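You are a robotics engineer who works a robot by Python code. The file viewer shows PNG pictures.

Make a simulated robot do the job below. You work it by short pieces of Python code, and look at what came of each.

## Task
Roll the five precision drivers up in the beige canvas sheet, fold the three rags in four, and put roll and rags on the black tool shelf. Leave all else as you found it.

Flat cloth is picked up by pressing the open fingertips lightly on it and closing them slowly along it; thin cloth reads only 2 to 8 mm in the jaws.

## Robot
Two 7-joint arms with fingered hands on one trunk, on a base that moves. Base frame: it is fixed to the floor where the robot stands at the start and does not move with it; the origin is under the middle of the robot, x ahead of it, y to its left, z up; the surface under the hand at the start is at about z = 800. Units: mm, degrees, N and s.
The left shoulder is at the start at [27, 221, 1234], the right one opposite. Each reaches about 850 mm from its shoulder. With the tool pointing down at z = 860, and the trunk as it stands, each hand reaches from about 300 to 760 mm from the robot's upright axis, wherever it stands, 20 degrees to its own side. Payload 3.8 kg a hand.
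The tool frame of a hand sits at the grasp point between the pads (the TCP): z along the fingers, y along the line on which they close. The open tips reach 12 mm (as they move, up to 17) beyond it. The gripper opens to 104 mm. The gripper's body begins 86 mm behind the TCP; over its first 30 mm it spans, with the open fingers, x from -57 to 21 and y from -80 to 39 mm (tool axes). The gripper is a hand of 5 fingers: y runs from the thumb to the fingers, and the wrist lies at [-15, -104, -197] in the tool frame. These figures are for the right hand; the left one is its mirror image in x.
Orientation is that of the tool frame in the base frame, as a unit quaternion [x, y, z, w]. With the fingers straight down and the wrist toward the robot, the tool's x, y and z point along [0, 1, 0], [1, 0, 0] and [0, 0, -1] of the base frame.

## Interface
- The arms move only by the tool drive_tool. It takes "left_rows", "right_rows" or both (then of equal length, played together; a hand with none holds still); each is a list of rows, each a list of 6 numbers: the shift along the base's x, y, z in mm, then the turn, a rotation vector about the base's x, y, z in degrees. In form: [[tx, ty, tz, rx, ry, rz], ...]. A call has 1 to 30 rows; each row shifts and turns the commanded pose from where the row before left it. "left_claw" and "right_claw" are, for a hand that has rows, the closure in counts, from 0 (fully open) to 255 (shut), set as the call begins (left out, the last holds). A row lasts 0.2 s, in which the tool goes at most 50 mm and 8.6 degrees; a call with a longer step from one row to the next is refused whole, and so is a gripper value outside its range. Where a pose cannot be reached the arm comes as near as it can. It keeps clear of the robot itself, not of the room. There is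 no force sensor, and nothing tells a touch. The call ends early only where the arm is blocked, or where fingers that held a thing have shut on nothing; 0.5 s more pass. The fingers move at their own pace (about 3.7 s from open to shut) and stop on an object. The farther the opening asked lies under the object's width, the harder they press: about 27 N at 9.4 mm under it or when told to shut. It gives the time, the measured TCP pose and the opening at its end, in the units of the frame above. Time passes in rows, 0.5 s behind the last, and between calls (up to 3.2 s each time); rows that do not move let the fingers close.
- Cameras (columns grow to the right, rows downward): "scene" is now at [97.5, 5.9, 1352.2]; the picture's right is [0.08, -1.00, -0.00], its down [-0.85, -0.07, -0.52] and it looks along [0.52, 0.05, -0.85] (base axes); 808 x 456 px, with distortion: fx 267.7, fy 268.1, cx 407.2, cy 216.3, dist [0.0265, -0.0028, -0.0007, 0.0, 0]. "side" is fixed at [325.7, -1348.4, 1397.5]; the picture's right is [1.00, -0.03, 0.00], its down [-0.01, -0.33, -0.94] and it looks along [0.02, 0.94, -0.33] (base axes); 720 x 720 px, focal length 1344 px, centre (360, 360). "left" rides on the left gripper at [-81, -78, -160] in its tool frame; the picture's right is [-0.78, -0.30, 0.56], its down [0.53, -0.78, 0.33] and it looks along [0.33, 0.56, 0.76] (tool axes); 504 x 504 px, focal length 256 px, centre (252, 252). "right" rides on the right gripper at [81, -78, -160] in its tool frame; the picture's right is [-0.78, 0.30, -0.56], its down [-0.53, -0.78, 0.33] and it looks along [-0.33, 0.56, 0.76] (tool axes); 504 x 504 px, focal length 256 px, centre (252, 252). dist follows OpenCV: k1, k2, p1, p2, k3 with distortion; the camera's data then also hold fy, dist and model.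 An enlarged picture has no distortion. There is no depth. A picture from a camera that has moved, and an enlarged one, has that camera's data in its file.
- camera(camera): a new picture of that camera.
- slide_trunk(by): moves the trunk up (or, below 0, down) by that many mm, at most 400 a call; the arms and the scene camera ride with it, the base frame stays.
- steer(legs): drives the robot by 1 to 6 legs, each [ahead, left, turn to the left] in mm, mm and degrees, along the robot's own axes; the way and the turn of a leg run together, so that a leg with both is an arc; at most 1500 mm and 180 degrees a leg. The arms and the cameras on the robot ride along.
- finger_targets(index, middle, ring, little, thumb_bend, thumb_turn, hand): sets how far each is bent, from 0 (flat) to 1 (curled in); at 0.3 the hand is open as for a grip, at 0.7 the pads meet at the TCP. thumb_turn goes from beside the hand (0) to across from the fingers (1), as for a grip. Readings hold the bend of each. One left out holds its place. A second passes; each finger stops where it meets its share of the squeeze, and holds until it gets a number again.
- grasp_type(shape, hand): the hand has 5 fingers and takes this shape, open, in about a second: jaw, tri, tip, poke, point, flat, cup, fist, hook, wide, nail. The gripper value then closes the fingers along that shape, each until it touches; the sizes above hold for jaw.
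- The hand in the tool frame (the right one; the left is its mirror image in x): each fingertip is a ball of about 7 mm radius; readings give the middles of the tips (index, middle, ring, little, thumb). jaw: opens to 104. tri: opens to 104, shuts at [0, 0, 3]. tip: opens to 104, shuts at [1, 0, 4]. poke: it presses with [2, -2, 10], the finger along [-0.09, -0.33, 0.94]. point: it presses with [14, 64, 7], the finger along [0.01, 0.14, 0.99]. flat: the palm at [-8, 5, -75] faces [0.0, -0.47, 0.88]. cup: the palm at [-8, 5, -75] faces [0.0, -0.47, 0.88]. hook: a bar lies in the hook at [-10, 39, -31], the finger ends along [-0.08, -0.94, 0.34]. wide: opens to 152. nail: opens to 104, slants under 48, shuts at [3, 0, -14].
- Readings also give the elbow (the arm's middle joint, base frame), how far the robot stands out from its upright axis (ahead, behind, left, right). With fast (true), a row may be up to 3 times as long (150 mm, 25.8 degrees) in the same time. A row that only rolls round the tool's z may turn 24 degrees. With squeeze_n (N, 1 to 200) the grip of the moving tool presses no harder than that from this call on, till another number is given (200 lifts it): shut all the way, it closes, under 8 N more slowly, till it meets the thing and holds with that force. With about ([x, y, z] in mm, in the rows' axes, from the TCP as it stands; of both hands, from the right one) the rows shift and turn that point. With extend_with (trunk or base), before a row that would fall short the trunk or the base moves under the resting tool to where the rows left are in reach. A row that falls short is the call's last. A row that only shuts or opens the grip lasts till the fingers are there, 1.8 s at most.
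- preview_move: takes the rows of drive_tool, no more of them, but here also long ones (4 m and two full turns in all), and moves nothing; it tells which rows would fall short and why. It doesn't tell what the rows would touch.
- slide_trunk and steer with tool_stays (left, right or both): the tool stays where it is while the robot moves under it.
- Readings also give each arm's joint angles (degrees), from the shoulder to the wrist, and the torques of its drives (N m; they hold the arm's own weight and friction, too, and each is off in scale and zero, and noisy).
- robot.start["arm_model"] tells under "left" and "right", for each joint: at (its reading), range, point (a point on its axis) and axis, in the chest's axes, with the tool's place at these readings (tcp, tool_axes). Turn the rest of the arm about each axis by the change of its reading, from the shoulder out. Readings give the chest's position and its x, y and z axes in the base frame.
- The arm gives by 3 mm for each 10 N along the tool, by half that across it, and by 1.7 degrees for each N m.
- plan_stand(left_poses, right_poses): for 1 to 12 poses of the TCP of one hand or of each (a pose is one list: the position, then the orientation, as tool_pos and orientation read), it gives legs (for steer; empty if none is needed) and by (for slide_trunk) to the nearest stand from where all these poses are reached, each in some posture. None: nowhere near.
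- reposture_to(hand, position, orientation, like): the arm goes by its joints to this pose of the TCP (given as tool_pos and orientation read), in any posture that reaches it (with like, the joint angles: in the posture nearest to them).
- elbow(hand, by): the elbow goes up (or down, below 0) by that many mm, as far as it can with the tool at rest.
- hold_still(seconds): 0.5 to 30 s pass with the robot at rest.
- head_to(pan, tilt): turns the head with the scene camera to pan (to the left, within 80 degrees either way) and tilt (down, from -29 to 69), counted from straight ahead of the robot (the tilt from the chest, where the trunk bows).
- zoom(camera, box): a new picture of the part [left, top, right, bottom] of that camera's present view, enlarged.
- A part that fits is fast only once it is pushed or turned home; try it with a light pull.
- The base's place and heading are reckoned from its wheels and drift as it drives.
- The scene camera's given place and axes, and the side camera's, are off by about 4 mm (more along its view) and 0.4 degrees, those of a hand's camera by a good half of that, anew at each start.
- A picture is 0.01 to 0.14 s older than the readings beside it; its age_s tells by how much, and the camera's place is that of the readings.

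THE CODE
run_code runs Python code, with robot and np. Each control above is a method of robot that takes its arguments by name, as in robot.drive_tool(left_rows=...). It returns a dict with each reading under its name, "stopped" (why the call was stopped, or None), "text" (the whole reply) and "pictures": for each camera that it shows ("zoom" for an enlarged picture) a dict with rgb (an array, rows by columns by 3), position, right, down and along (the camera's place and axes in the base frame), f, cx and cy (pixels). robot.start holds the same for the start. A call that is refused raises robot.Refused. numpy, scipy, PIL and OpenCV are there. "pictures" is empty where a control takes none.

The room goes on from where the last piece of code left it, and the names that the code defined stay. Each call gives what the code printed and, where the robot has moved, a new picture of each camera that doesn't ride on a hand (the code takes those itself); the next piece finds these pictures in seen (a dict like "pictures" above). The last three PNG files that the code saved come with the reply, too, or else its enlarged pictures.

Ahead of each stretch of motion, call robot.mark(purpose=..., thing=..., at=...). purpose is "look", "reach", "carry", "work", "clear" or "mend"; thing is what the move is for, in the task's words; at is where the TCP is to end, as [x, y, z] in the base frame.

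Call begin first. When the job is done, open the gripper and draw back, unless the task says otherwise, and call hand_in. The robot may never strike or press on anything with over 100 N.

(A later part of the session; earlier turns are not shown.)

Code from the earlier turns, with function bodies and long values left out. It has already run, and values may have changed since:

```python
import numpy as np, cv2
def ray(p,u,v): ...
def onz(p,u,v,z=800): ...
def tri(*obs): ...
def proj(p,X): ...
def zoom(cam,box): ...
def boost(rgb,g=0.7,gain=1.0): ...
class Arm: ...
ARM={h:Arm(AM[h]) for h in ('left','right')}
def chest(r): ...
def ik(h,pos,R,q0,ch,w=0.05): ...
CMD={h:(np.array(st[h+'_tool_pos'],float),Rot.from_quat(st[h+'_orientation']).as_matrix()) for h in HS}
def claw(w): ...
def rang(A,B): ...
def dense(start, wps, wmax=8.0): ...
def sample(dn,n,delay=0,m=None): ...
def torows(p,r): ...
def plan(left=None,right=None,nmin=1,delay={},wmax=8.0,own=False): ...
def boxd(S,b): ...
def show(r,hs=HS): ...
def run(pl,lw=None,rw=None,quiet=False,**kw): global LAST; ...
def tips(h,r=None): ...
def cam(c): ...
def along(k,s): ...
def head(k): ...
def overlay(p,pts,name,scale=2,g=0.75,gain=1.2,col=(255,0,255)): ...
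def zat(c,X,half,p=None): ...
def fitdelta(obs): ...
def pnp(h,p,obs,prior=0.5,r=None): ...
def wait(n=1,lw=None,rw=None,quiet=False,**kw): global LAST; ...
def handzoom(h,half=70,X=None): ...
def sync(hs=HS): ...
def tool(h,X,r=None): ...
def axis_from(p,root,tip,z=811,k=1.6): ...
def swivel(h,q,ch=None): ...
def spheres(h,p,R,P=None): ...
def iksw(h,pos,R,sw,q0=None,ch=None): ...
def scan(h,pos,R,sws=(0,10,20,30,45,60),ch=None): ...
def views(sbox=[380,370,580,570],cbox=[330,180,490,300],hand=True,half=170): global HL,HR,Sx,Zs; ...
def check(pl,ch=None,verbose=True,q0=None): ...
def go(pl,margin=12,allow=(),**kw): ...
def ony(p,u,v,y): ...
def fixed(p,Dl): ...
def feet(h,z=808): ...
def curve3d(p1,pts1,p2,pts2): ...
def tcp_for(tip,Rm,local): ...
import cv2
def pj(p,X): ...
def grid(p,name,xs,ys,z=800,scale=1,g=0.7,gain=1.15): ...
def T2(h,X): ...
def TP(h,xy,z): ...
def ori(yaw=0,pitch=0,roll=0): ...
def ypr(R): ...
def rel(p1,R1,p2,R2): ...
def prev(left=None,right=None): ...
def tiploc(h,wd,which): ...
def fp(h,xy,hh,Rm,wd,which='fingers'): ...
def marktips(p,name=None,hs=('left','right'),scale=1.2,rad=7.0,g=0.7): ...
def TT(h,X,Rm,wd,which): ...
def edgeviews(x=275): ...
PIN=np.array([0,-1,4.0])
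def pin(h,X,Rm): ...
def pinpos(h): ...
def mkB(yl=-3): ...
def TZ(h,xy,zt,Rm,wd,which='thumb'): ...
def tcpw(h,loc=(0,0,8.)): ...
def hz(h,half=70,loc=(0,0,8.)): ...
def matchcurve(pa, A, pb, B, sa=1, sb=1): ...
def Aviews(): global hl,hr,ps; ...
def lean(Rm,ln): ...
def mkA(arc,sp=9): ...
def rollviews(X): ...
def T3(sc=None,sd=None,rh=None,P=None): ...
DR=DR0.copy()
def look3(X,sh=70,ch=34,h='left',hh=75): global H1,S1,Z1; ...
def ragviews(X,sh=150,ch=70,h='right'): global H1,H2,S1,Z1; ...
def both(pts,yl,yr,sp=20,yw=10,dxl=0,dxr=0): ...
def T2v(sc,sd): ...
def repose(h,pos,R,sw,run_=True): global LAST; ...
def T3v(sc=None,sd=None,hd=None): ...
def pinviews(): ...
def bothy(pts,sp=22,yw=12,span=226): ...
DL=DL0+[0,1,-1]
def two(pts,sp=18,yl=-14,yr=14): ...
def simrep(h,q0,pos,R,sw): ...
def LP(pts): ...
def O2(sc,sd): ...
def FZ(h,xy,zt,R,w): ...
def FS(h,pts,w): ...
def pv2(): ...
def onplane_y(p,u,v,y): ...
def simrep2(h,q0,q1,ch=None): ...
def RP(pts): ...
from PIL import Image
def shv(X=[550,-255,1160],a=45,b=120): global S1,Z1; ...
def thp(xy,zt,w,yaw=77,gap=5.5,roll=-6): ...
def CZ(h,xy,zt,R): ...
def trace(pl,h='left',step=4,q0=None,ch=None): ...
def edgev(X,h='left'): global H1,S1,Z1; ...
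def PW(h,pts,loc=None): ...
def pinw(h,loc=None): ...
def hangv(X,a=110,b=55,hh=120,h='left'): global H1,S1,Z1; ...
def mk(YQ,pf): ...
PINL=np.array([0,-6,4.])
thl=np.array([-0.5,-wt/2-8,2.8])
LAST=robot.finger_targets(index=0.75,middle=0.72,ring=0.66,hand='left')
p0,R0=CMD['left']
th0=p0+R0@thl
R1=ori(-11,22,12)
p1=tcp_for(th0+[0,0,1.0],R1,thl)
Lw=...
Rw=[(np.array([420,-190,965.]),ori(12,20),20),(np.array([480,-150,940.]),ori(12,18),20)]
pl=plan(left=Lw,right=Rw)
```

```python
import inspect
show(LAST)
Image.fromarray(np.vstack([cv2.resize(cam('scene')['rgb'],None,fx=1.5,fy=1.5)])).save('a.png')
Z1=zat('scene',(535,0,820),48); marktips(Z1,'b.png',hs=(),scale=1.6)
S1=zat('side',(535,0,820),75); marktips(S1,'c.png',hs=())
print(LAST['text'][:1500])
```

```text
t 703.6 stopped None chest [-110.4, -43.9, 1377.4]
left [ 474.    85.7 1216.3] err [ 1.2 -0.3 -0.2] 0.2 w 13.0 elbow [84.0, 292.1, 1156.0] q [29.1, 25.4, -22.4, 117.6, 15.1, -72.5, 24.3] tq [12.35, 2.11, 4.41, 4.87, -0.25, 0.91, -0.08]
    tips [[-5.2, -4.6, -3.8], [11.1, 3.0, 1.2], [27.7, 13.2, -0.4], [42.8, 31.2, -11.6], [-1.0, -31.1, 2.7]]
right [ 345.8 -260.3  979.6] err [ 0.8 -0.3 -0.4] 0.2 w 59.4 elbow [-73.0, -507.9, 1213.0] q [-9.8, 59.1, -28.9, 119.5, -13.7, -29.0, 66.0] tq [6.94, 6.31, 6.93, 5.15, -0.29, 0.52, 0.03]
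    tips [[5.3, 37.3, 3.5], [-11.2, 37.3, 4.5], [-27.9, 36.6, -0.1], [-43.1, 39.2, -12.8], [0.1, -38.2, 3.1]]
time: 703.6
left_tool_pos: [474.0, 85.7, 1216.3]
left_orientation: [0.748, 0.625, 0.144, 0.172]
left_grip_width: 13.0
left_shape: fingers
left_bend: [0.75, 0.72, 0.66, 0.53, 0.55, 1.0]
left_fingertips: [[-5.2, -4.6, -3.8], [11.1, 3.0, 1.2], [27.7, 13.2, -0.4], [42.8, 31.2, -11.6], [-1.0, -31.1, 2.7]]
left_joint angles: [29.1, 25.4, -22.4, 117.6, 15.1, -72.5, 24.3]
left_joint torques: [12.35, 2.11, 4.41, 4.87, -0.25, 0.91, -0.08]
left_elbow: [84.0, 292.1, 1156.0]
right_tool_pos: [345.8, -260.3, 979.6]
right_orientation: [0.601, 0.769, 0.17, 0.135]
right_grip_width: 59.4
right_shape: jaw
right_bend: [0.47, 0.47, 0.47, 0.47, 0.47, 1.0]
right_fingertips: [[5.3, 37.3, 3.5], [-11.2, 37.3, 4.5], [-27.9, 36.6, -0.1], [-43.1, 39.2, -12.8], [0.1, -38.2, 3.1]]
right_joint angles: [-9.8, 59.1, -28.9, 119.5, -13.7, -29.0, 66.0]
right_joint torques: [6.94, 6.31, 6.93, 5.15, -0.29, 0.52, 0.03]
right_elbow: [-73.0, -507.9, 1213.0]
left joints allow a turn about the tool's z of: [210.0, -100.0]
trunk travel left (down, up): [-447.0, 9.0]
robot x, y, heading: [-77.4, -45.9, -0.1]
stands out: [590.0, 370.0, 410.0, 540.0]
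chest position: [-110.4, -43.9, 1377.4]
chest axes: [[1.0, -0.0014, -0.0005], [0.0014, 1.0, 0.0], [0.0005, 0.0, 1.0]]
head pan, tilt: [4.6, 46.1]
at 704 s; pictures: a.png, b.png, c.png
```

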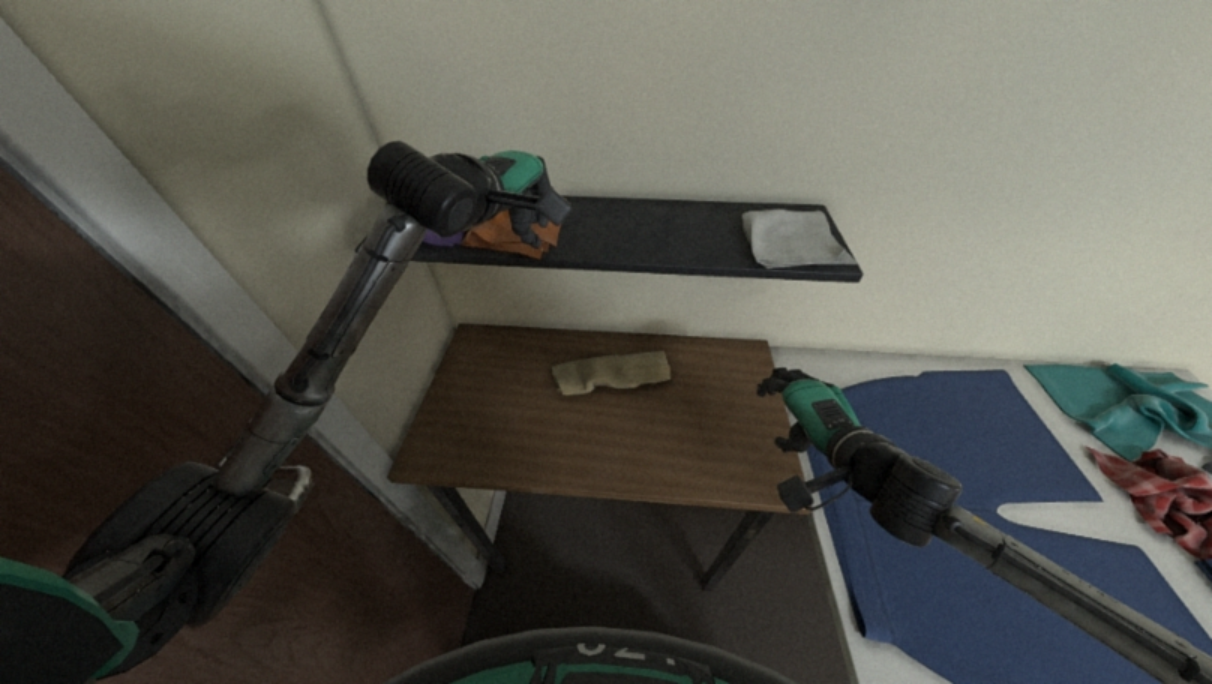

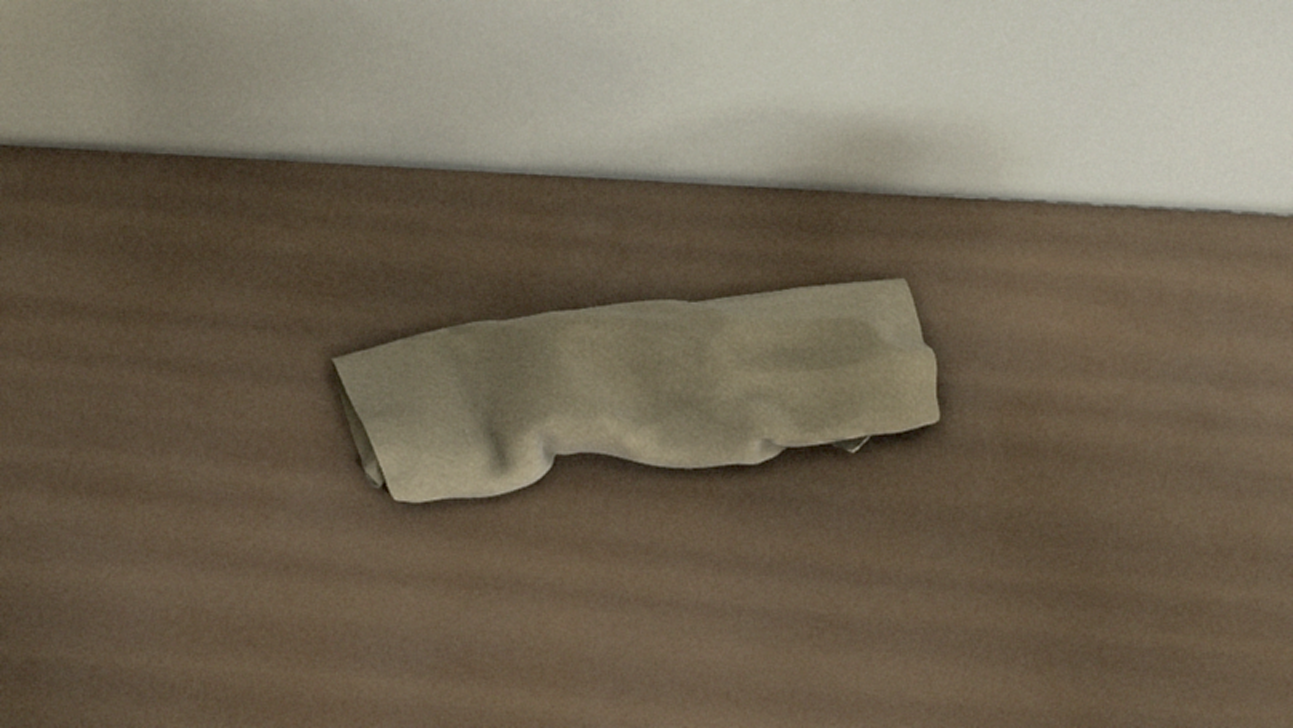

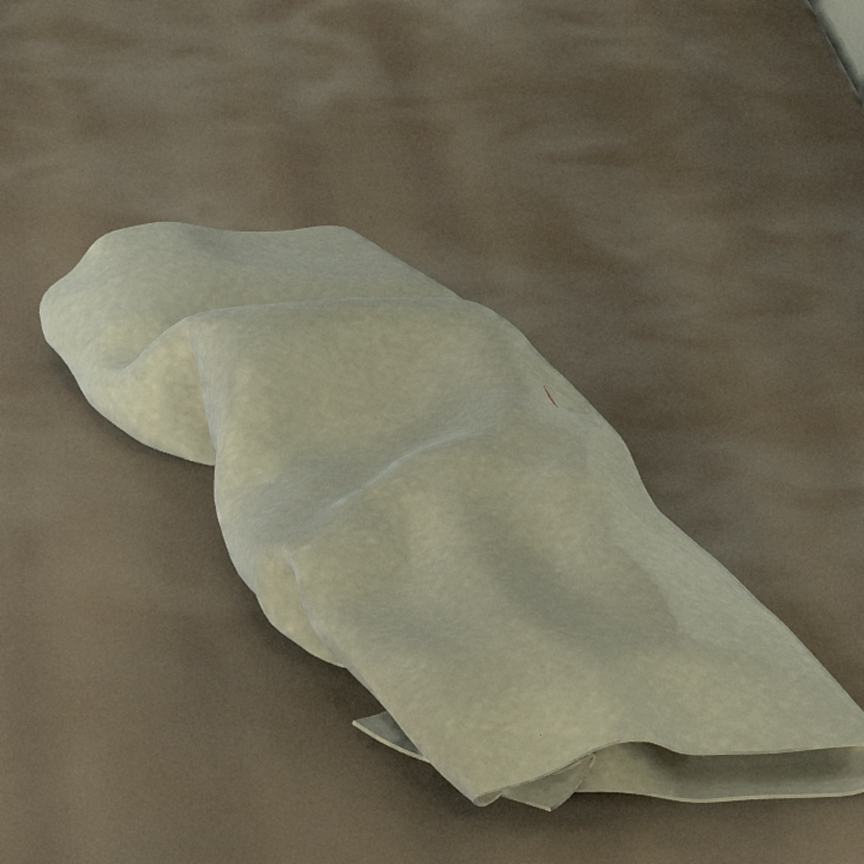

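```python
import linecache
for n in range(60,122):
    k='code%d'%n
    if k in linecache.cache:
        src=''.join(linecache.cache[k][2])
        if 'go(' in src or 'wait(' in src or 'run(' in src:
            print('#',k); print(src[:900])
```

```text
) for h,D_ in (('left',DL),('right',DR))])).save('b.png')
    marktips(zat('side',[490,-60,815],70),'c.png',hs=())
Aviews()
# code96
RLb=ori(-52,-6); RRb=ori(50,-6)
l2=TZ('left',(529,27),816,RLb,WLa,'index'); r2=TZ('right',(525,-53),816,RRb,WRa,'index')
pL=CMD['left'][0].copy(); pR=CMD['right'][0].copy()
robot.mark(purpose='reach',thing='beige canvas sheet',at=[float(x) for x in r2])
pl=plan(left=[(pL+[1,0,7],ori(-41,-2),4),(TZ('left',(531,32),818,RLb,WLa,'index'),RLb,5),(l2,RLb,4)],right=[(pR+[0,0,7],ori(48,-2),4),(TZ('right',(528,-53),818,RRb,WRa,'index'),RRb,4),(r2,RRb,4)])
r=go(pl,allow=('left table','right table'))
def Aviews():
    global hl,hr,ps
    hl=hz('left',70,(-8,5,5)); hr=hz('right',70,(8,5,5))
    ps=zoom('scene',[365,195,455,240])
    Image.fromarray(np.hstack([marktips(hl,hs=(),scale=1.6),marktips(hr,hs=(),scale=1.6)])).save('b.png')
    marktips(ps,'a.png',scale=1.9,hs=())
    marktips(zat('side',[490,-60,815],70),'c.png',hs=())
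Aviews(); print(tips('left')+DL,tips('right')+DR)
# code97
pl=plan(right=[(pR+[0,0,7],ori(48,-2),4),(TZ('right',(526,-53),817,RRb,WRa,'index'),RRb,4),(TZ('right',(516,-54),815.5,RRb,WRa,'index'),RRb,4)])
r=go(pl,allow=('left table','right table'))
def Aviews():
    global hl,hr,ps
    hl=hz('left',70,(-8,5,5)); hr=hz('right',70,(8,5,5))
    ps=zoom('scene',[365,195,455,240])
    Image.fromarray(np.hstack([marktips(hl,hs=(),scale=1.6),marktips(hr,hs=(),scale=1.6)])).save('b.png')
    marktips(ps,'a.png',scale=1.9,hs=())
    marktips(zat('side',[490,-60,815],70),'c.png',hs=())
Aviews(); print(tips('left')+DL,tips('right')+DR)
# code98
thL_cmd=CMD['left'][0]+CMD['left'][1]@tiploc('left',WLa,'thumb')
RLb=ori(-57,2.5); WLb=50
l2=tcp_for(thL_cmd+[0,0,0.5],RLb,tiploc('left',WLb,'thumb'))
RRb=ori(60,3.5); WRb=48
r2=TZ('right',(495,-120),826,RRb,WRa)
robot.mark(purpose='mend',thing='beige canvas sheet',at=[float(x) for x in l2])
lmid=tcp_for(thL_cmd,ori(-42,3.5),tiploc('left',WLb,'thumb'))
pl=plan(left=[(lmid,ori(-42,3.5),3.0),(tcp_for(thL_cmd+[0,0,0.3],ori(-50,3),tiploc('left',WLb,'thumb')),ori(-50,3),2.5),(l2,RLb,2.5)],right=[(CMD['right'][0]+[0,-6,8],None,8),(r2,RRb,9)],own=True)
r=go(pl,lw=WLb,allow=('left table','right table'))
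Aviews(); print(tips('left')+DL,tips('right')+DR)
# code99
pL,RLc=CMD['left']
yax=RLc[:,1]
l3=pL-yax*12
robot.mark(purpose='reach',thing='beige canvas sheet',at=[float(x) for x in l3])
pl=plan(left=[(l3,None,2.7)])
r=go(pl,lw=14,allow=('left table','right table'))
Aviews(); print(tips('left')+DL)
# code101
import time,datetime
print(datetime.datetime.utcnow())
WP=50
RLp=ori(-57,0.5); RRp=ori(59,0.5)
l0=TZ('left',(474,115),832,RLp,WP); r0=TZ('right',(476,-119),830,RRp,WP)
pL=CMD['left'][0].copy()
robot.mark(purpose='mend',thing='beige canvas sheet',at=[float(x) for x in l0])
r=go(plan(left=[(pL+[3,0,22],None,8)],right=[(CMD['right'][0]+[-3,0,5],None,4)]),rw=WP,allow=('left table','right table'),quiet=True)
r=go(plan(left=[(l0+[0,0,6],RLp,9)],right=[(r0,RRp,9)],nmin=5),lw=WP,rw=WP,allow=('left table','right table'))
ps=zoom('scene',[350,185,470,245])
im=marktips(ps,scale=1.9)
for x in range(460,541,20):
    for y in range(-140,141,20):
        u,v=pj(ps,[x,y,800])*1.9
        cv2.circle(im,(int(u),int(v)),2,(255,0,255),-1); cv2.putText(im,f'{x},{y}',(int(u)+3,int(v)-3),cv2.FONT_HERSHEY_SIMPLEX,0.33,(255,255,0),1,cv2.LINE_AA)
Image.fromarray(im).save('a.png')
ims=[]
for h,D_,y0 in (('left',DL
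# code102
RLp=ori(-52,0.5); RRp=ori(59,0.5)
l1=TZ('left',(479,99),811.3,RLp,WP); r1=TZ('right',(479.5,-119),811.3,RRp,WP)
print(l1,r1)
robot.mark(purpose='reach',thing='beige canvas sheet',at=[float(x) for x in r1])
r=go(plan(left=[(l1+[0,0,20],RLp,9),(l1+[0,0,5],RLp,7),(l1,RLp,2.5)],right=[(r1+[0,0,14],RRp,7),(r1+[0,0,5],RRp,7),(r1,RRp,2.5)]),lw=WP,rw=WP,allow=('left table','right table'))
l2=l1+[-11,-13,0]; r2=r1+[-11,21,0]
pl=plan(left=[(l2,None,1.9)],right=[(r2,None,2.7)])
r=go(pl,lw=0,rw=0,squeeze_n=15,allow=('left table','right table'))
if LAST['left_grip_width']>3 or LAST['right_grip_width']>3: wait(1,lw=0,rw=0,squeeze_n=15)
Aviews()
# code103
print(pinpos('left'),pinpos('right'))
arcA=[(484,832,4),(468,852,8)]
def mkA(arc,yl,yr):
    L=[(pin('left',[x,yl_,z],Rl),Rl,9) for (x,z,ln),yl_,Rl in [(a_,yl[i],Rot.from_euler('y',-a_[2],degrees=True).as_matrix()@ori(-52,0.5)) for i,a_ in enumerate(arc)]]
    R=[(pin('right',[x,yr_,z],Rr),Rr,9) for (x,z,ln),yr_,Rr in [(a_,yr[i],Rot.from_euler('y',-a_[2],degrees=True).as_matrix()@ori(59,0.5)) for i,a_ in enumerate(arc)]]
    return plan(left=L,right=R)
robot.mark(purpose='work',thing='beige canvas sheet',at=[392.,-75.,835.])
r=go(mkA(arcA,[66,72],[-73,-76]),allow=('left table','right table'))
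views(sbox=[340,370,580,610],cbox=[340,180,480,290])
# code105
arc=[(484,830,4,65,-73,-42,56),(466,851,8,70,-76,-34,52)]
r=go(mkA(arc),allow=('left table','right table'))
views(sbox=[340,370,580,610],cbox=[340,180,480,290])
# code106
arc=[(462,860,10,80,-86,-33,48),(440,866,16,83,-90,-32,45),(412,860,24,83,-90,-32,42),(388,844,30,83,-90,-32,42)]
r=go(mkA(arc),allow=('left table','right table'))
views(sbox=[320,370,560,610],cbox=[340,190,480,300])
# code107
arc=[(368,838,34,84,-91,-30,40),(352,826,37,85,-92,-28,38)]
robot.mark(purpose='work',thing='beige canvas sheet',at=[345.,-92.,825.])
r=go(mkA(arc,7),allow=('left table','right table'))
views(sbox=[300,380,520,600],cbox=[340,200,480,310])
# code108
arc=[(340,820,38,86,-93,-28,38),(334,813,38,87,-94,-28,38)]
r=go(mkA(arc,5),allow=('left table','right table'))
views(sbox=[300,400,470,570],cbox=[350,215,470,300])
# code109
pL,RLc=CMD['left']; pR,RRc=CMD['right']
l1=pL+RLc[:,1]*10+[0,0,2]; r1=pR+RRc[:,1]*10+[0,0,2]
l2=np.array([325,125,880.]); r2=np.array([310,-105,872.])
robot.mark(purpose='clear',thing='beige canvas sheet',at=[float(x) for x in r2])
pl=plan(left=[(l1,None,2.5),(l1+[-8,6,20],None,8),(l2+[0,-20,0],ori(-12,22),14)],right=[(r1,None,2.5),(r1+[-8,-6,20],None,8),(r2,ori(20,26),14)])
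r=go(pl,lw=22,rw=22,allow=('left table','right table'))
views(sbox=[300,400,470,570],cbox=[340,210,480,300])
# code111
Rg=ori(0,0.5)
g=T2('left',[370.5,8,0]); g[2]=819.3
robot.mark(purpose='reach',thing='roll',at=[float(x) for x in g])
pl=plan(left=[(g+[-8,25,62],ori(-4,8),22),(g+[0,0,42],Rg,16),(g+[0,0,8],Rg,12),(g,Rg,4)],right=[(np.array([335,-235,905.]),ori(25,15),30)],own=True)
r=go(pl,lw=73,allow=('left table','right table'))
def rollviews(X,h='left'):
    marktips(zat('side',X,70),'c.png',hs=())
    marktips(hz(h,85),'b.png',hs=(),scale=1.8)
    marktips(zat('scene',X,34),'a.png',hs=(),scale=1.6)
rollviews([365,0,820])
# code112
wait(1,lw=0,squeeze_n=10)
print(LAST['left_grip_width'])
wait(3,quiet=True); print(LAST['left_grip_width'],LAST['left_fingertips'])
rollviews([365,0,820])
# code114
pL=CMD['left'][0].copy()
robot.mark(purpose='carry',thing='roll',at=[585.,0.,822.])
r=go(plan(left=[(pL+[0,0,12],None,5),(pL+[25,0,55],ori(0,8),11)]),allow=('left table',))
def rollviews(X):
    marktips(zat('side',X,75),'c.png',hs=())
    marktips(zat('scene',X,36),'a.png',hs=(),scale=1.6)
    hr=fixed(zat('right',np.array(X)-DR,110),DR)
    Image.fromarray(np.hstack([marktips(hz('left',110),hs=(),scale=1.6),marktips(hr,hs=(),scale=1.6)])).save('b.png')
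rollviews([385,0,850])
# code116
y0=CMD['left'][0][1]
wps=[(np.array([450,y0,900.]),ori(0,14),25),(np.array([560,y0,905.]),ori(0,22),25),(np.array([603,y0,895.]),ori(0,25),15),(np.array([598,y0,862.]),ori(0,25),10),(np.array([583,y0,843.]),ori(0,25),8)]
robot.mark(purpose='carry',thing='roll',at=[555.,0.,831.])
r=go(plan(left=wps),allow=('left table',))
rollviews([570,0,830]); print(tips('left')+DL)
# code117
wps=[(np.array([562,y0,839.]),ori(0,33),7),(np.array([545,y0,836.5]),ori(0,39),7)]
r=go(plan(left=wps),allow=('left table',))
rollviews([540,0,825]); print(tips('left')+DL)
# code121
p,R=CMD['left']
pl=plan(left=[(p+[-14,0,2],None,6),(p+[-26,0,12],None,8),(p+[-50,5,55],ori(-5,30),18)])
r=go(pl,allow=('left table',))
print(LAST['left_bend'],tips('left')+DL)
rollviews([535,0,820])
at 704 s; pictures: none, as the robot has not moved
```

```python
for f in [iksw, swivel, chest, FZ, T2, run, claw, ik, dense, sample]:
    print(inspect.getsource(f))
print(PIN,PINL)
Z1=zat('scene',(535,0,820),48)
for nm,uv,z in [('Lfar',(332,358),815),('Lnear',(398,500),812),('Rfar',(905,279),808),('Rnear',(940,420),806),('innercorner',(853,451),803),('Linner',(378,487),805)]:
    print(nm,onz(Z1,np.array(uv)/1.6,z))
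```

```text
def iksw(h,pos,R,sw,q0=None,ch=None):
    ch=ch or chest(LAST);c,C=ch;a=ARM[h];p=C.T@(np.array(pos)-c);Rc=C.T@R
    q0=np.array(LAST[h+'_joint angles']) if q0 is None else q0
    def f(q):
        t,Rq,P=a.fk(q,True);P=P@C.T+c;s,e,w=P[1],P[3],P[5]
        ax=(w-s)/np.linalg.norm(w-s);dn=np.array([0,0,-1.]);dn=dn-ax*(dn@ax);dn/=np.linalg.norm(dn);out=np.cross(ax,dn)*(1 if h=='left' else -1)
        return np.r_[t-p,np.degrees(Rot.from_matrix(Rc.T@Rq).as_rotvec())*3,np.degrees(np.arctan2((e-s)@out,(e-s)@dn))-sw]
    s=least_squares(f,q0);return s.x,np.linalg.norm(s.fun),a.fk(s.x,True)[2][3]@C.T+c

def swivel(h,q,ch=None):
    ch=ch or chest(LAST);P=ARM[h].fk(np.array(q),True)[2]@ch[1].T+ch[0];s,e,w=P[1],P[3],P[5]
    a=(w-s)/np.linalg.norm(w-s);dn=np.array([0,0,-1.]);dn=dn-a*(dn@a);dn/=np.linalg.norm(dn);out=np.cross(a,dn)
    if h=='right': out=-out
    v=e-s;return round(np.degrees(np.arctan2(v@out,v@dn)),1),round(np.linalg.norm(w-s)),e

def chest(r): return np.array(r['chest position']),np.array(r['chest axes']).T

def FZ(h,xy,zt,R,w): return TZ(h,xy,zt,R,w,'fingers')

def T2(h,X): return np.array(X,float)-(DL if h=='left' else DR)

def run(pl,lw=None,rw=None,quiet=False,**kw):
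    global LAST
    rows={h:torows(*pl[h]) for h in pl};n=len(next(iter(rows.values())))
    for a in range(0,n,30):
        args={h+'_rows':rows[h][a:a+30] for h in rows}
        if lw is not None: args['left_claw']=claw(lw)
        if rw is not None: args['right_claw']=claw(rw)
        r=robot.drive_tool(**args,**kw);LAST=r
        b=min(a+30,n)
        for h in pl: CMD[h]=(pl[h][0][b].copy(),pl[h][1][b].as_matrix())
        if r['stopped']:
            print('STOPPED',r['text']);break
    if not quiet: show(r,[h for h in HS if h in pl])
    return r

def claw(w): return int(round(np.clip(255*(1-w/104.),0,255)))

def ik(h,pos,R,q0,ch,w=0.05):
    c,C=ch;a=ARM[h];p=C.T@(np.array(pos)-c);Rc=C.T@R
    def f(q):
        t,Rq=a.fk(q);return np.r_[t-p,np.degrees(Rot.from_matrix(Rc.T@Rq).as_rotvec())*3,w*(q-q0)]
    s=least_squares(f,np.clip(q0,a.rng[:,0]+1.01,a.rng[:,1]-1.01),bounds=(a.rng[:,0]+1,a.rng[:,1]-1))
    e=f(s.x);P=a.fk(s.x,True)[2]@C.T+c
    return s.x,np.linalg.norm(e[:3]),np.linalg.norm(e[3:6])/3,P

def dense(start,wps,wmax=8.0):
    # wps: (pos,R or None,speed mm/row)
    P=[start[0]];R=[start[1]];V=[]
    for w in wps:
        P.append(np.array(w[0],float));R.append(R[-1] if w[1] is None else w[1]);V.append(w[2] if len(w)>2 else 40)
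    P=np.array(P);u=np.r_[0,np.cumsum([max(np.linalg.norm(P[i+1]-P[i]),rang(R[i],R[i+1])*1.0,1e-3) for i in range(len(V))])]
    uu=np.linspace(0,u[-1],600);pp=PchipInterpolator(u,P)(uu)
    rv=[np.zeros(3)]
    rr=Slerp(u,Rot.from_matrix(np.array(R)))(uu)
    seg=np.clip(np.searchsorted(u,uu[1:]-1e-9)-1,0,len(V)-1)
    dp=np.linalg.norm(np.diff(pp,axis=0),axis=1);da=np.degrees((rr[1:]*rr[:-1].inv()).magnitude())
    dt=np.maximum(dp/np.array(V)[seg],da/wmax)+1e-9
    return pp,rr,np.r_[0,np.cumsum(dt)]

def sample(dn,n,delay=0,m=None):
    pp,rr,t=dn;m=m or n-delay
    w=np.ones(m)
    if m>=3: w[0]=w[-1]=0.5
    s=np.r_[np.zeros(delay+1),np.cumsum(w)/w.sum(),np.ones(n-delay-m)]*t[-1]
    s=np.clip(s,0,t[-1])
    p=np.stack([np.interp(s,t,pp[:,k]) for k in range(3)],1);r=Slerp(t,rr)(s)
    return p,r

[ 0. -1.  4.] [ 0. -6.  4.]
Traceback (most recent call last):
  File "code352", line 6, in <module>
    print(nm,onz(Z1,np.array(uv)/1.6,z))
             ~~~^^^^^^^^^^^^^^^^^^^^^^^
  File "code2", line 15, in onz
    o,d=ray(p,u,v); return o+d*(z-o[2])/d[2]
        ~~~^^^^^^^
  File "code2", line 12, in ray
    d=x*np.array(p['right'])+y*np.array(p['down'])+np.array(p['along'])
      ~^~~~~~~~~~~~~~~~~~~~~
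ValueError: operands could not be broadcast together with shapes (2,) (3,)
at 704 s; pictures: 2057_zoom.png
```

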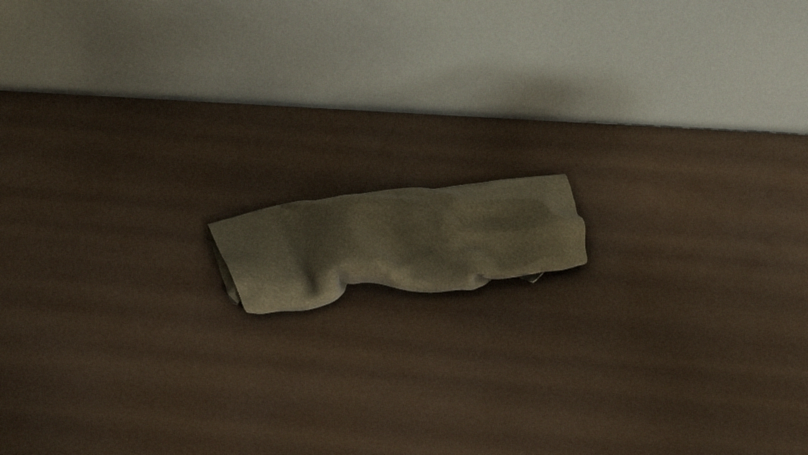

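```python
for nm,uv,z in [('Lfar',(332,358),815),('Lnear',(398,500),812),('Rfar',(905,279),808),('Rnear',(940,420),806),('innercorner',(853,451),803),('Linner',(378,487),805)]:
    print(nm,onz(Z1,uv[0]/1.6,uv[1]/1.6,z))
c0,C0=chest(LAST)
for dz in (0,-40,-70):
    ch=(c0+[0,0,dz],C0); print('--- trunk',dz)
    for h,X,yaw,pit in [('left',(512,98,805),0,20),('right',(568,-104,805),10,20),('left',(380,55,805),-10,20),('right',(380,-155,805),10,20),('left',(540,50,805),-14,0),('right',(540,-160,805),14,0),('left',(450,35,810),-14,-15),('right',(450,-145,810),14,-15),('left',(345,35,810),-14,35),('right',(345,-145,810),14,35)]:
        R=ori(yaw,pit); p=pin(h,X,R); out=[]
        for sw in (20,30,40):
            q,e,E=iksw(h,p,R,sw,ch=ch); m=np.minimum(q-ARM[h].rng[:,0],ARM[h].rng[:,1]-q)
            out.append((sw,round(e,1),E.round().tolist(),int(m.argmin())+1,round(m.min())))
        print(h,X,yaw,pit,swivel(h,q,ch)[1],out)
```

```text
Lfar [531.5 135.7 815. ]
Lnear [463.6  96.3 812. ]
Rfar [ 601.5 -112.   808. ]
Rnear [ 525.7 -126.   806. ]
innercorner [509.  -89.4 803. ]
Linner [474.  106.9 805. ]
--- trunk 0
left (512, 98, 805) 0 20 593 [(20, np.float64(0.0), [69.0, 186.0, 1119.0], 2, 27), (30, np.float64(0.0), [77.0, 200.0, 1125.0], 2, 31), (40, np.float64(0.0), [86.0, 212.0, 1131.0], 2, 34)]
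right (568, -104, 805) 10 20 623 [(20, np.float64(21.3), [148.0, -213.0, 1189.0], 2, 9), (30, np.float64(21.3), [148.0, -213.0, 1189.0], 5, -19), (40, np.float64(21.3), [148.0, -213.0, 1189.0], 5, -19)]
left (380, 55, 805) -10 20 514 [(20, np.float64(0.0), [-47.0, 233.0, 1090.0], 2, 37), (30, np.float64(0.0), [-29.0, 256.0, 1098.0], 2, 43), (40, np.float64(0.0), [-8.0, 276.0, 1108.0], 2, 47)]
right (380, -155, 805) 10 20 510 [(20, np.float64(0.0), [-57.0, -324.0, 1090.0], 2, 37), (30, np.float64(0.0), [-40.0, -350.0, 1098.0], 2, 43), (40, np.float64(0.0), [-21.0, -371.0, 1109.0], 2, 48)]
left (540, 50, 805) -14 0 623 [(20, np.float64(14.4), [164.0, 132.0, 1206.0], 4, 9), (30, np.float64(14.4), [164.0, 132.0, 1206.0], 4, 9), (40, np.float64(14.4), [164.0, 132.0, 1206.0], 4, 9)]
right (540, -160, 805) 14 0 623 [(20, np.float64(11.5), [166.0, -236.0, 1206.0], 4, 9), (30, np.float64(11.5), [166.0, -236.0, 1206.0], 4, 9), (40, np.float64(11.5), [166.0, -236.0, 1206.0], 4, 9)]
left (450, 35, 810) -14 -15 602 [(20, np.float64(0.0), [120.0, 156.0, 1155.0], 2, 22), (30, np.float64(0.0), [126.0, 167.0, 1160.0], 2, 25), (40, np.float64(0.0), [134.0, 177.0, 1167.0], 2, 27)]
right (450, -145, 810) 14 -15 596 [(20, np.float64(0.0), [113.0, -262.0, 1149.0], 2, 25), (30, np.float64(0.0), [119.0, -275.0, 1154.0], 2, 28), (40, np.float64(0.0), [126.0, -286.0, 1161.0], 2, 31)]
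left (345, 35, 810) -14 35 518 [(20, np.float64(0.0), [-78.0, 244.0, 1092.0], 2, 40), (30, np.float64(0.0), [-58.0, 265.0, 1098.0], 2, 45), (40, np.float64(0.0), [-35.0, 282.0, 1106.0], 2, 49)]
right (345, -145, 810) 14 35 513 [(20, np.float64(0.0), [-96.0, -333.0, 1093.0], 2, 39), (30, np.float64(0.0), [-78.0, -357.0, 1099.0], 2, 45), (40, np.float64(0.0), [-57.0, -378.0, 1107.0], 2, 50)]
--- trunk -40
left (512, 98, 805) 0 20 565 [(20, np.float64(0.0), [52.0, 201.0, 1072.0], 2, 30), (30, np.float64(0.0), [62.0, 220.0, 1079.0], 2, 35), (40, np.float64(0.0), [74.0, 237.0, 1089.0], 2, 39)]
right (568, -104, 805) 10 20 619 [(20, np.float64(0.0), [140.0, -227.0, 1137.0], 2, 18), (30, np.float64(0.0), [142.0, -231.0, 1139.0], 2, 20), (40, np.float64(0.0), [145.0, -236.0, 1141.0], 4, 21)]
left (380, 55, 805) -10 20 482 [(20, np.float64(0.0), [-56.0, 243.0, 1052.0], 2, 39), (30, np.float64(0.0), [-37.0, 270.0, 1061.0], 2, 45), (40, np.float64(0.0), [-14.0, 292.0, 1074.0], 2, 50)]
right (380, -155, 805) 10 20 478 [(20, np.float64(0.0), [-67.0, -334.0, 1052.0], 2, 39), (30, np.float64(0.0), [-49.0, -362.0, 1061.0], 2, 46), (40, np.float64(0.0), [-28.0, -386.0, 1074.0], 2, 51)]
left (540, 50, 805) -14 0 617 [(20, np.float64(0.0), [155.0, 149.0, 1151.0], 2, 20), (30, np.float64(0.0), [158.0, 155.0, 1154.0], 2, 22), (40, np.float64(0.0), [161.0, 160.0, 1157.0], 2, 24)]
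right (540, -160, 805) 14 0 614 [(20, np.float64(0.0), [149.0, -256.0, 1143.0], 2, 24), (30, np.float64(0.0), [152.0, -264.0, 1146.0], 2, 26), (40, np.float64(0.0), [155.0, -271.0, 1151.0], 2, 28)]
left (450, 35, 810) -14 -15 580 [(20, np.float64(0.0), [110.0, 170.0, 1106.0], 2, 25), (30, np.float64(0.0), [118.0, 186.0, 1113.0], 2, 28), (40, np.float64(0.0), [128.0, 200.0, 1123.0], 2, 32)]
right (450, -145, 810) 14 -15 574 [(20, np.float64(0.0), [103.0, -274.0, 1101.0], 2, 27), (30, np.float64(0.0), [111.0, -292.0, 1109.0], 2, 32), (40, np.float64(0.0), [120.0, -308.0, 1119.0], 2, 35)]
left (345, 35, 810) -14 35 483 [(20, np.float64(0.0), [-92.0, 258.0, 1056.0], 2, 42), (30, np.float64(0.0), [-69.0, 282.0, 1063.0], 2, 48), (40, np.float64(0.0), [-43.0, 302.0, 1073.0], 2, 53)]
right (345, -145, 810) 14 35 478 [(20, np.float64(0.0), [-111.0, -345.0, 1058.0], 2, 41), (30, np.float64(0.0), [-91.0, -372.0, 1065.0], 2, 48), (40, np.float64(0.0), [-68.0, -396.0, 1075.0], 4, 53)]
--- trunk -70
left (512, 98, 805) 0 20 546 [(20, np.float64(0.0), [45.0, 209.0, 1039.0], 2, 32), (30, np.float64(0.0), [56.0, 231.0, 1048.0], 2, 37), (40, np.float64(0.0), [69.0, 250.0, 1060.0], 2, 41)]
right (568, -104, 805) 10 20 602 [(20, np.float64(0.0), [119.0, -248.0, 1084.0], 2, 22), (30, np.float64(0.0), [125.0, -260.0, 1089.0], 2, 26), (40, np.float64(0.0), [132.0, -270.0, 1096.0], 2, 28)]
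left (380, 55, 805) -10 20 459 [(20, np.float64(0.0), [-61.0, 249.0, 1023.0], 2, 40), (30, np.float64(0.0), [-40.0, 278.0, 1033.0], 2, 47), (40, np.float64(0.0), [-16.0, 302.0, 1047.0], 4, 48)]
right (380, -155, 805) 10 20 455 [(20, np.float64(0.0), [-72.0, -339.0, 1024.0], 2, 40), (30, np.float64(0.0), [-53.0, -369.0, 1034.0], 4, 47), (40, np.float64(0.0), [-31.0, -396.0, 1048.0], 4, 47)]
left (540, 50, 805) -14 0 602 [(20, np.float64(0.0), [140.0, 165.0, 1103.0], 2, 23), (30, np.float64(0.0), [145.0, 177.0, 1109.0], 2, 26), (40, np.float64(0.0), [151.0, 187.0, 1116.0], 2, 29)]
right (540, -160, 805) 14 0 599 [(20, np.float64(0.0), [135.0, -270.0, 1099.0], 2, 26), (30, np.float64(0.0), [140.0, -283.0, 1104.0], 2, 30), (40, np.float64(0.0), [146.0, -294.0, 1112.0], 2, 33)]
left (450, 35, 810) -14 -15 565 [(20, np.float64(0.0), [107.0, 177.0, 1073.0], 2, 26), (30, np.float64(0.0), [116.0, 196.0, 1082.0], 2, 30), (40, np.float64(0.0), [127.0, 212.0, 1093.0], 2, 34)]
right (450, -145, 810) 14 -15 559 [(20, np.float64(0.0), [100.0, -280.0, 1069.0], 2, 29), (30, np.float64(0.0), [109.0, -301.0, 1078.0], 2, 33), (40, np.float64(0.0), [119.0, -319.0, 1090.0], 2, 38)]
left (345, 35, 810) -14 35 457 [(20, np.float64(0.0), [-99.0, 266.0, 1029.0], 2, 44), (30, np.float64(0.0), [-75.0, 292.0, 1038.0], 4, 47), (40, np.float64(0.0), [-47.0, 314.0, 1049.0], 4, 47)]
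right (345, -145, 810) 14 35 452 [(20, np.float64(0.0), [-120.0, -352.0, 1031.0], 2, 43), (30, np.float64(0.0), [-99.0, -381.0, 1040.0], 4, 46), (40, np.float64(0.0), [-74.0, -407.0, 1051.0], 4, 46)]
at 704 s; pictures: none, as the robot has not moved
```

```python
sync()
Lw=[((415,72,1195),ori(-4,25),25),((392,66,1120),ori(0,22),35)]
robot.mark(purpose='reach',thing='roll in the beige canvas sheet',at=[510.,88.,830.])
pl=plan(left=Lw); trace(pl,'left',2)
r=go(pl,lw=20,allow=('left shelf',))
print(swivel('left',LAST['left_joint angles']))
```

```text
0 [ 474.   86. 1216.] E [  84.  292. 1156.] q [ 29.  25. -22. 118.  15. -72.  24.] sw 32
2 [ 439.   78. 1209.] E [  67.  290. 1144.] q [ 25.  25. -24. 125.   9. -77.  29.] sw 32
4 [ 401.   68. 1170.] E [  35.  286. 1126.] q [ 17.  25. -28. 130.  -2. -80.  36.] sw 30
6 [ 392.   66. 1120.] E [   9.  285. 1117.] q [ 12.  25. -31. 128.  -8. -76.  40.] sw 29
left end q [ 11.6  24.7 -31.  127.8  -8.2 -76.3  40.2] elbow [   9.1  285.4 1116.6]
rows 6 {'left leftwall': (38, 16, 1)} {'q2': (np.float64(24.5), 4)}
t 705.2 stopped None chest [-110.2, -44.2, 1376.6]
left [ 391.7   65.2 1120.6] err [-0.3 -0.8  0.6] 0.5 w 20.2 elbow [9.0, 287.1, 1117.0] q [11.7, 25.1, -31.2, 128.1, -8.0, -76.3, 40.9] tq [8.76, 1.27, 3.38, 5.71, -0.5, 0.7, -0.08]
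    tips [[-6.0, 16.4, 3.9], [11.5, 17.2, 4.1], [28.1, 17.5, 0.1], [43.8, 20.6, -11.9], [0.0, -18.5, 2.5]]
(np.float64(29.4), 326, array([   9.8,  286.8, 1116.6]))
at 705 s; pictures: scene, side
```

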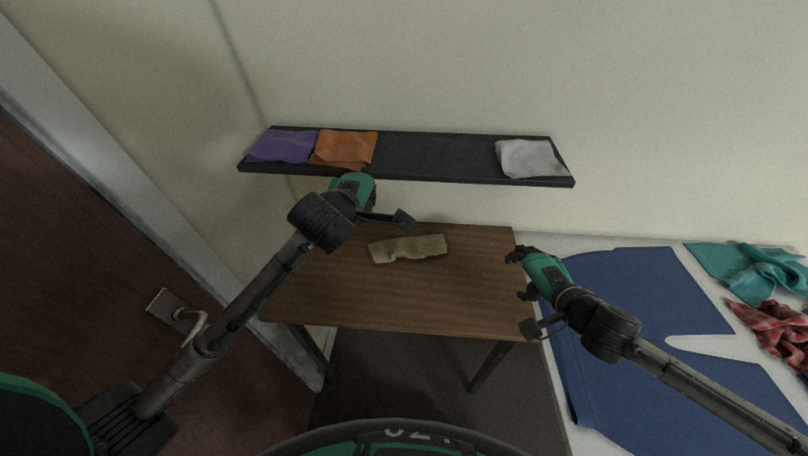

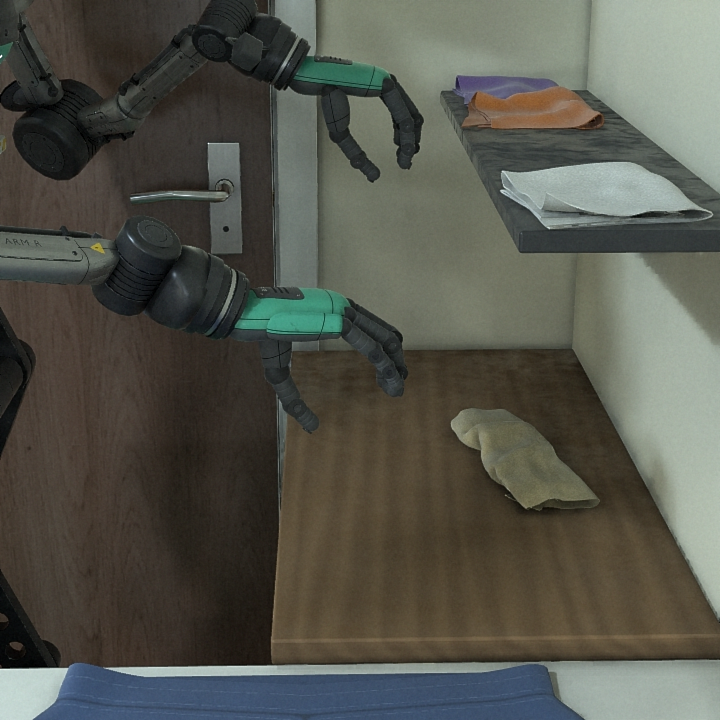

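```python
LAST=robot.elbow(hand='left',by=-16); print(LAST['left_elbow'],swivel('left',LAST['left_joint angles']))
LAST=robot.slide_trunk(by=-60); sync(); show(LAST)
Lw=[((425,78,965),ori(0,20),40),((480,88,890),ori(0,20),30)]
Rw=[((440,-185,905),ori(12,22),35),((525,-125,880),ori(12,20),30)]
pl=plan(left=Lw,right=Rw); trace(pl,'left',2); check(pl)
```

```text
[-4.1, 261.0, 1103.9] (np.float64(22.3), 326, array([  -3.8,  260.2, 1103.7]))
t 707.3 stopped None chest [-106.4, -44.3, 1316.8]
left [ 391.8   65.7 1061.9] err [0. 0. 0.] 0.0 w 20.2 elbow [-26.1, 206.1, 1026.9] q [3.3, 7.9, -21.5, 128.9, -14.3, -73.6, 23.1] tq [7.05, -0.3, 0.59, 6.35, -0.4, 0.98, 0.0]
    tips [[-6.0, 16.4, 3.9], [11.5, 17.2, 4.1], [28.1, 17.5, 0.1], [43.8, 20.6, -11.9], [0.0, -18.5, 2.5]]
right [ 346.1 -260.2  920.8] err [0. 0. 0.] 0.0 w 59.4 elbow [-111.1, -469.0, 1110.1] q [-18.9, 45.7, -14.4, 120.5, 1.0, -27.8, 38.7] tq [5.44, 4.78, 6.33, 5.93, -0.26, 1.05, 0.07]
    tips [[5.3, 37.3, 3.5], [-11.2, 37.3, 4.5], [-27.9, 36.6, -0.1], [-43.1, 39.2, -12.8], [0.1, -38.2, 3.1]]
0 [ 392.   66. 1062.] E [ -26.  206. 1027.] q [  3.   8. -21. 129. -14. -74.  23.] sw 9
2 [ 402.   71. 1021.] E [ -36.  213. 1027.] q [  1.   9. -21. 123. -14. -67.  25.] sw 10
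4 [424.  78. 968.] E [ -34.  215. 1027.] q [  2.  10. -20. 114. -13. -58.  26.] sw 11
6 [446.  83. 931.] E [ -24.  214. 1028.] q [  4.   9. -19. 105. -14. -52.  27.] sw 12
8 [473.  87. 898.] E [  -4.  209. 1031.] q [  8.   8. -19.  94. -14. -45.  28.] sw 12
9 [480.  88. 890.] E [   2.  207. 1033.] q [  9.   8. -19.  91. -14. -43.  29.] sw 12
left end q [  8.8   7.9 -19.2  91.3 -13.8 -43.4  28.7] elbow [   2.   207.2 1032.7]
right end q [ 24.9  13.9 -34.9  75.3   0.1 -35.3  29.3] elbow [  72.5 -319.2 1063.8]
rows 9 {'hands': (23, (14, 14), 9)} {'q2': (np.float64(7.9), 0)}
at 707 s; pictures: scene, side
```

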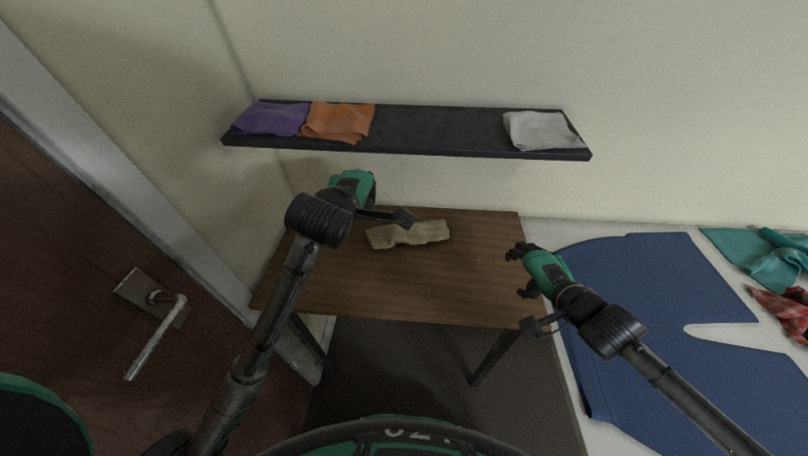

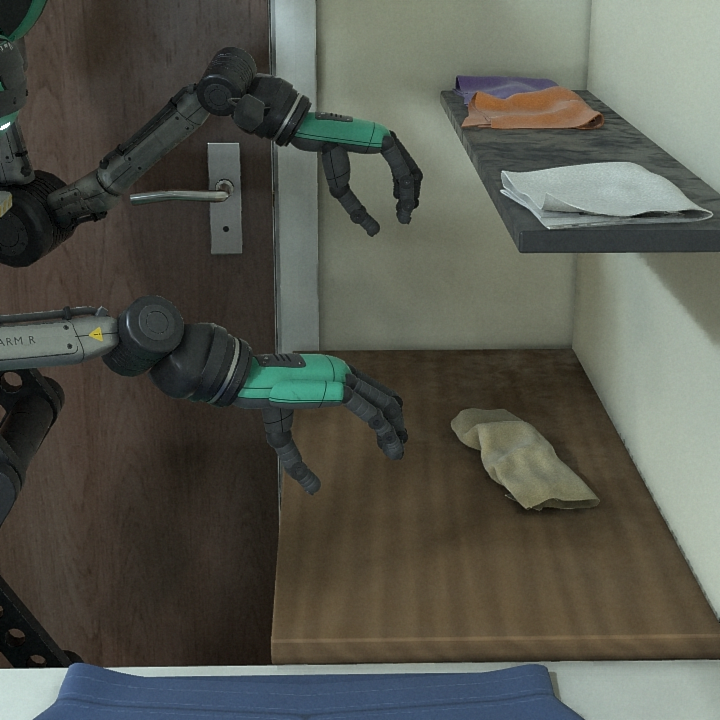

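```python
Lw=[((425,78,965),ori(-2,20),40),((485,90,880),ori(-5,20),30)]
Rw=[((440,-190,900),ori(14,22),35),((535,-125,872),ori(15,20),30)]
pl=plan(left=Lw,right=Rw)
robot.mark(purpose='reach',thing='roll in the beige canvas sheet',at=[535.,-125.,872.])
r=go(pl,lw=20,rw=20)
hl=fixed(zat('left',np.array([495,80,815])-DL,95),DL); hr=fixed(zat('right',np.array([545,-95,810])-DR,95),DR)
marktips(hl,'a.png',hs=(),scale=1.8); marktips(hr,'b.png',hs=(),scale=1.8)
```

```text
left end q [ 10.3  11.1 -20.1  88.6  -5.8 -39.3  23.3] elbow [   8.7  222.8 1036.5]
right end q [ 28.1  14.9 -37.6  70.5   6.1 -31.2  25.7] elbow [  85.6 -323.1 1072.4]
rows 9 {'hands': (47, (14, 14), 9)} {'q2': (np.float64(7.9), 0)}
t 709.7 stopped None chest [-106.8, -44.1, 1317.5]
left [485.   89.9 879.3] err [ 0.  -0.1 -0.7] 0.4 w 20.2 elbow [12.0, 230.9, 1039.9] q [11.1, 12.9, -22.4, 88.4, -6.8, -39.5, 26.8] tq [9.68, 0.72, 2.36, 7.64, -0.3, 0.83, 0.06]
    tips [[-6.0, 16.4, 3.9], [11.5, 17.2, 4.1], [28.1, 17.5, 0.1], [43.8, 20.6, -11.9], [0.0, -18.5, 2.5]]
right [ 533.7 -124.7  871.4] err [-1.3  0.3 -0.6] 0.3 w 20.6 elbow [85.0, -324.0, 1073.2] q [28.1, 15.0, -37.7, 70.4, 6.7, -31.2, 25.6] tq [13.86, -0.18, 5.09, 7.27, -0.14, 1.18, 0.04]
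    tips [[6.3, 16.4, 3.8], [-11.2, 16.5, 3.9], [-27.5, 17.6, 1.0], [-42.3, 20.2, -11.9], [0.6, -18.3, 2.6]]
at 710 s; pictures: scene, side, a.png, b.png
```

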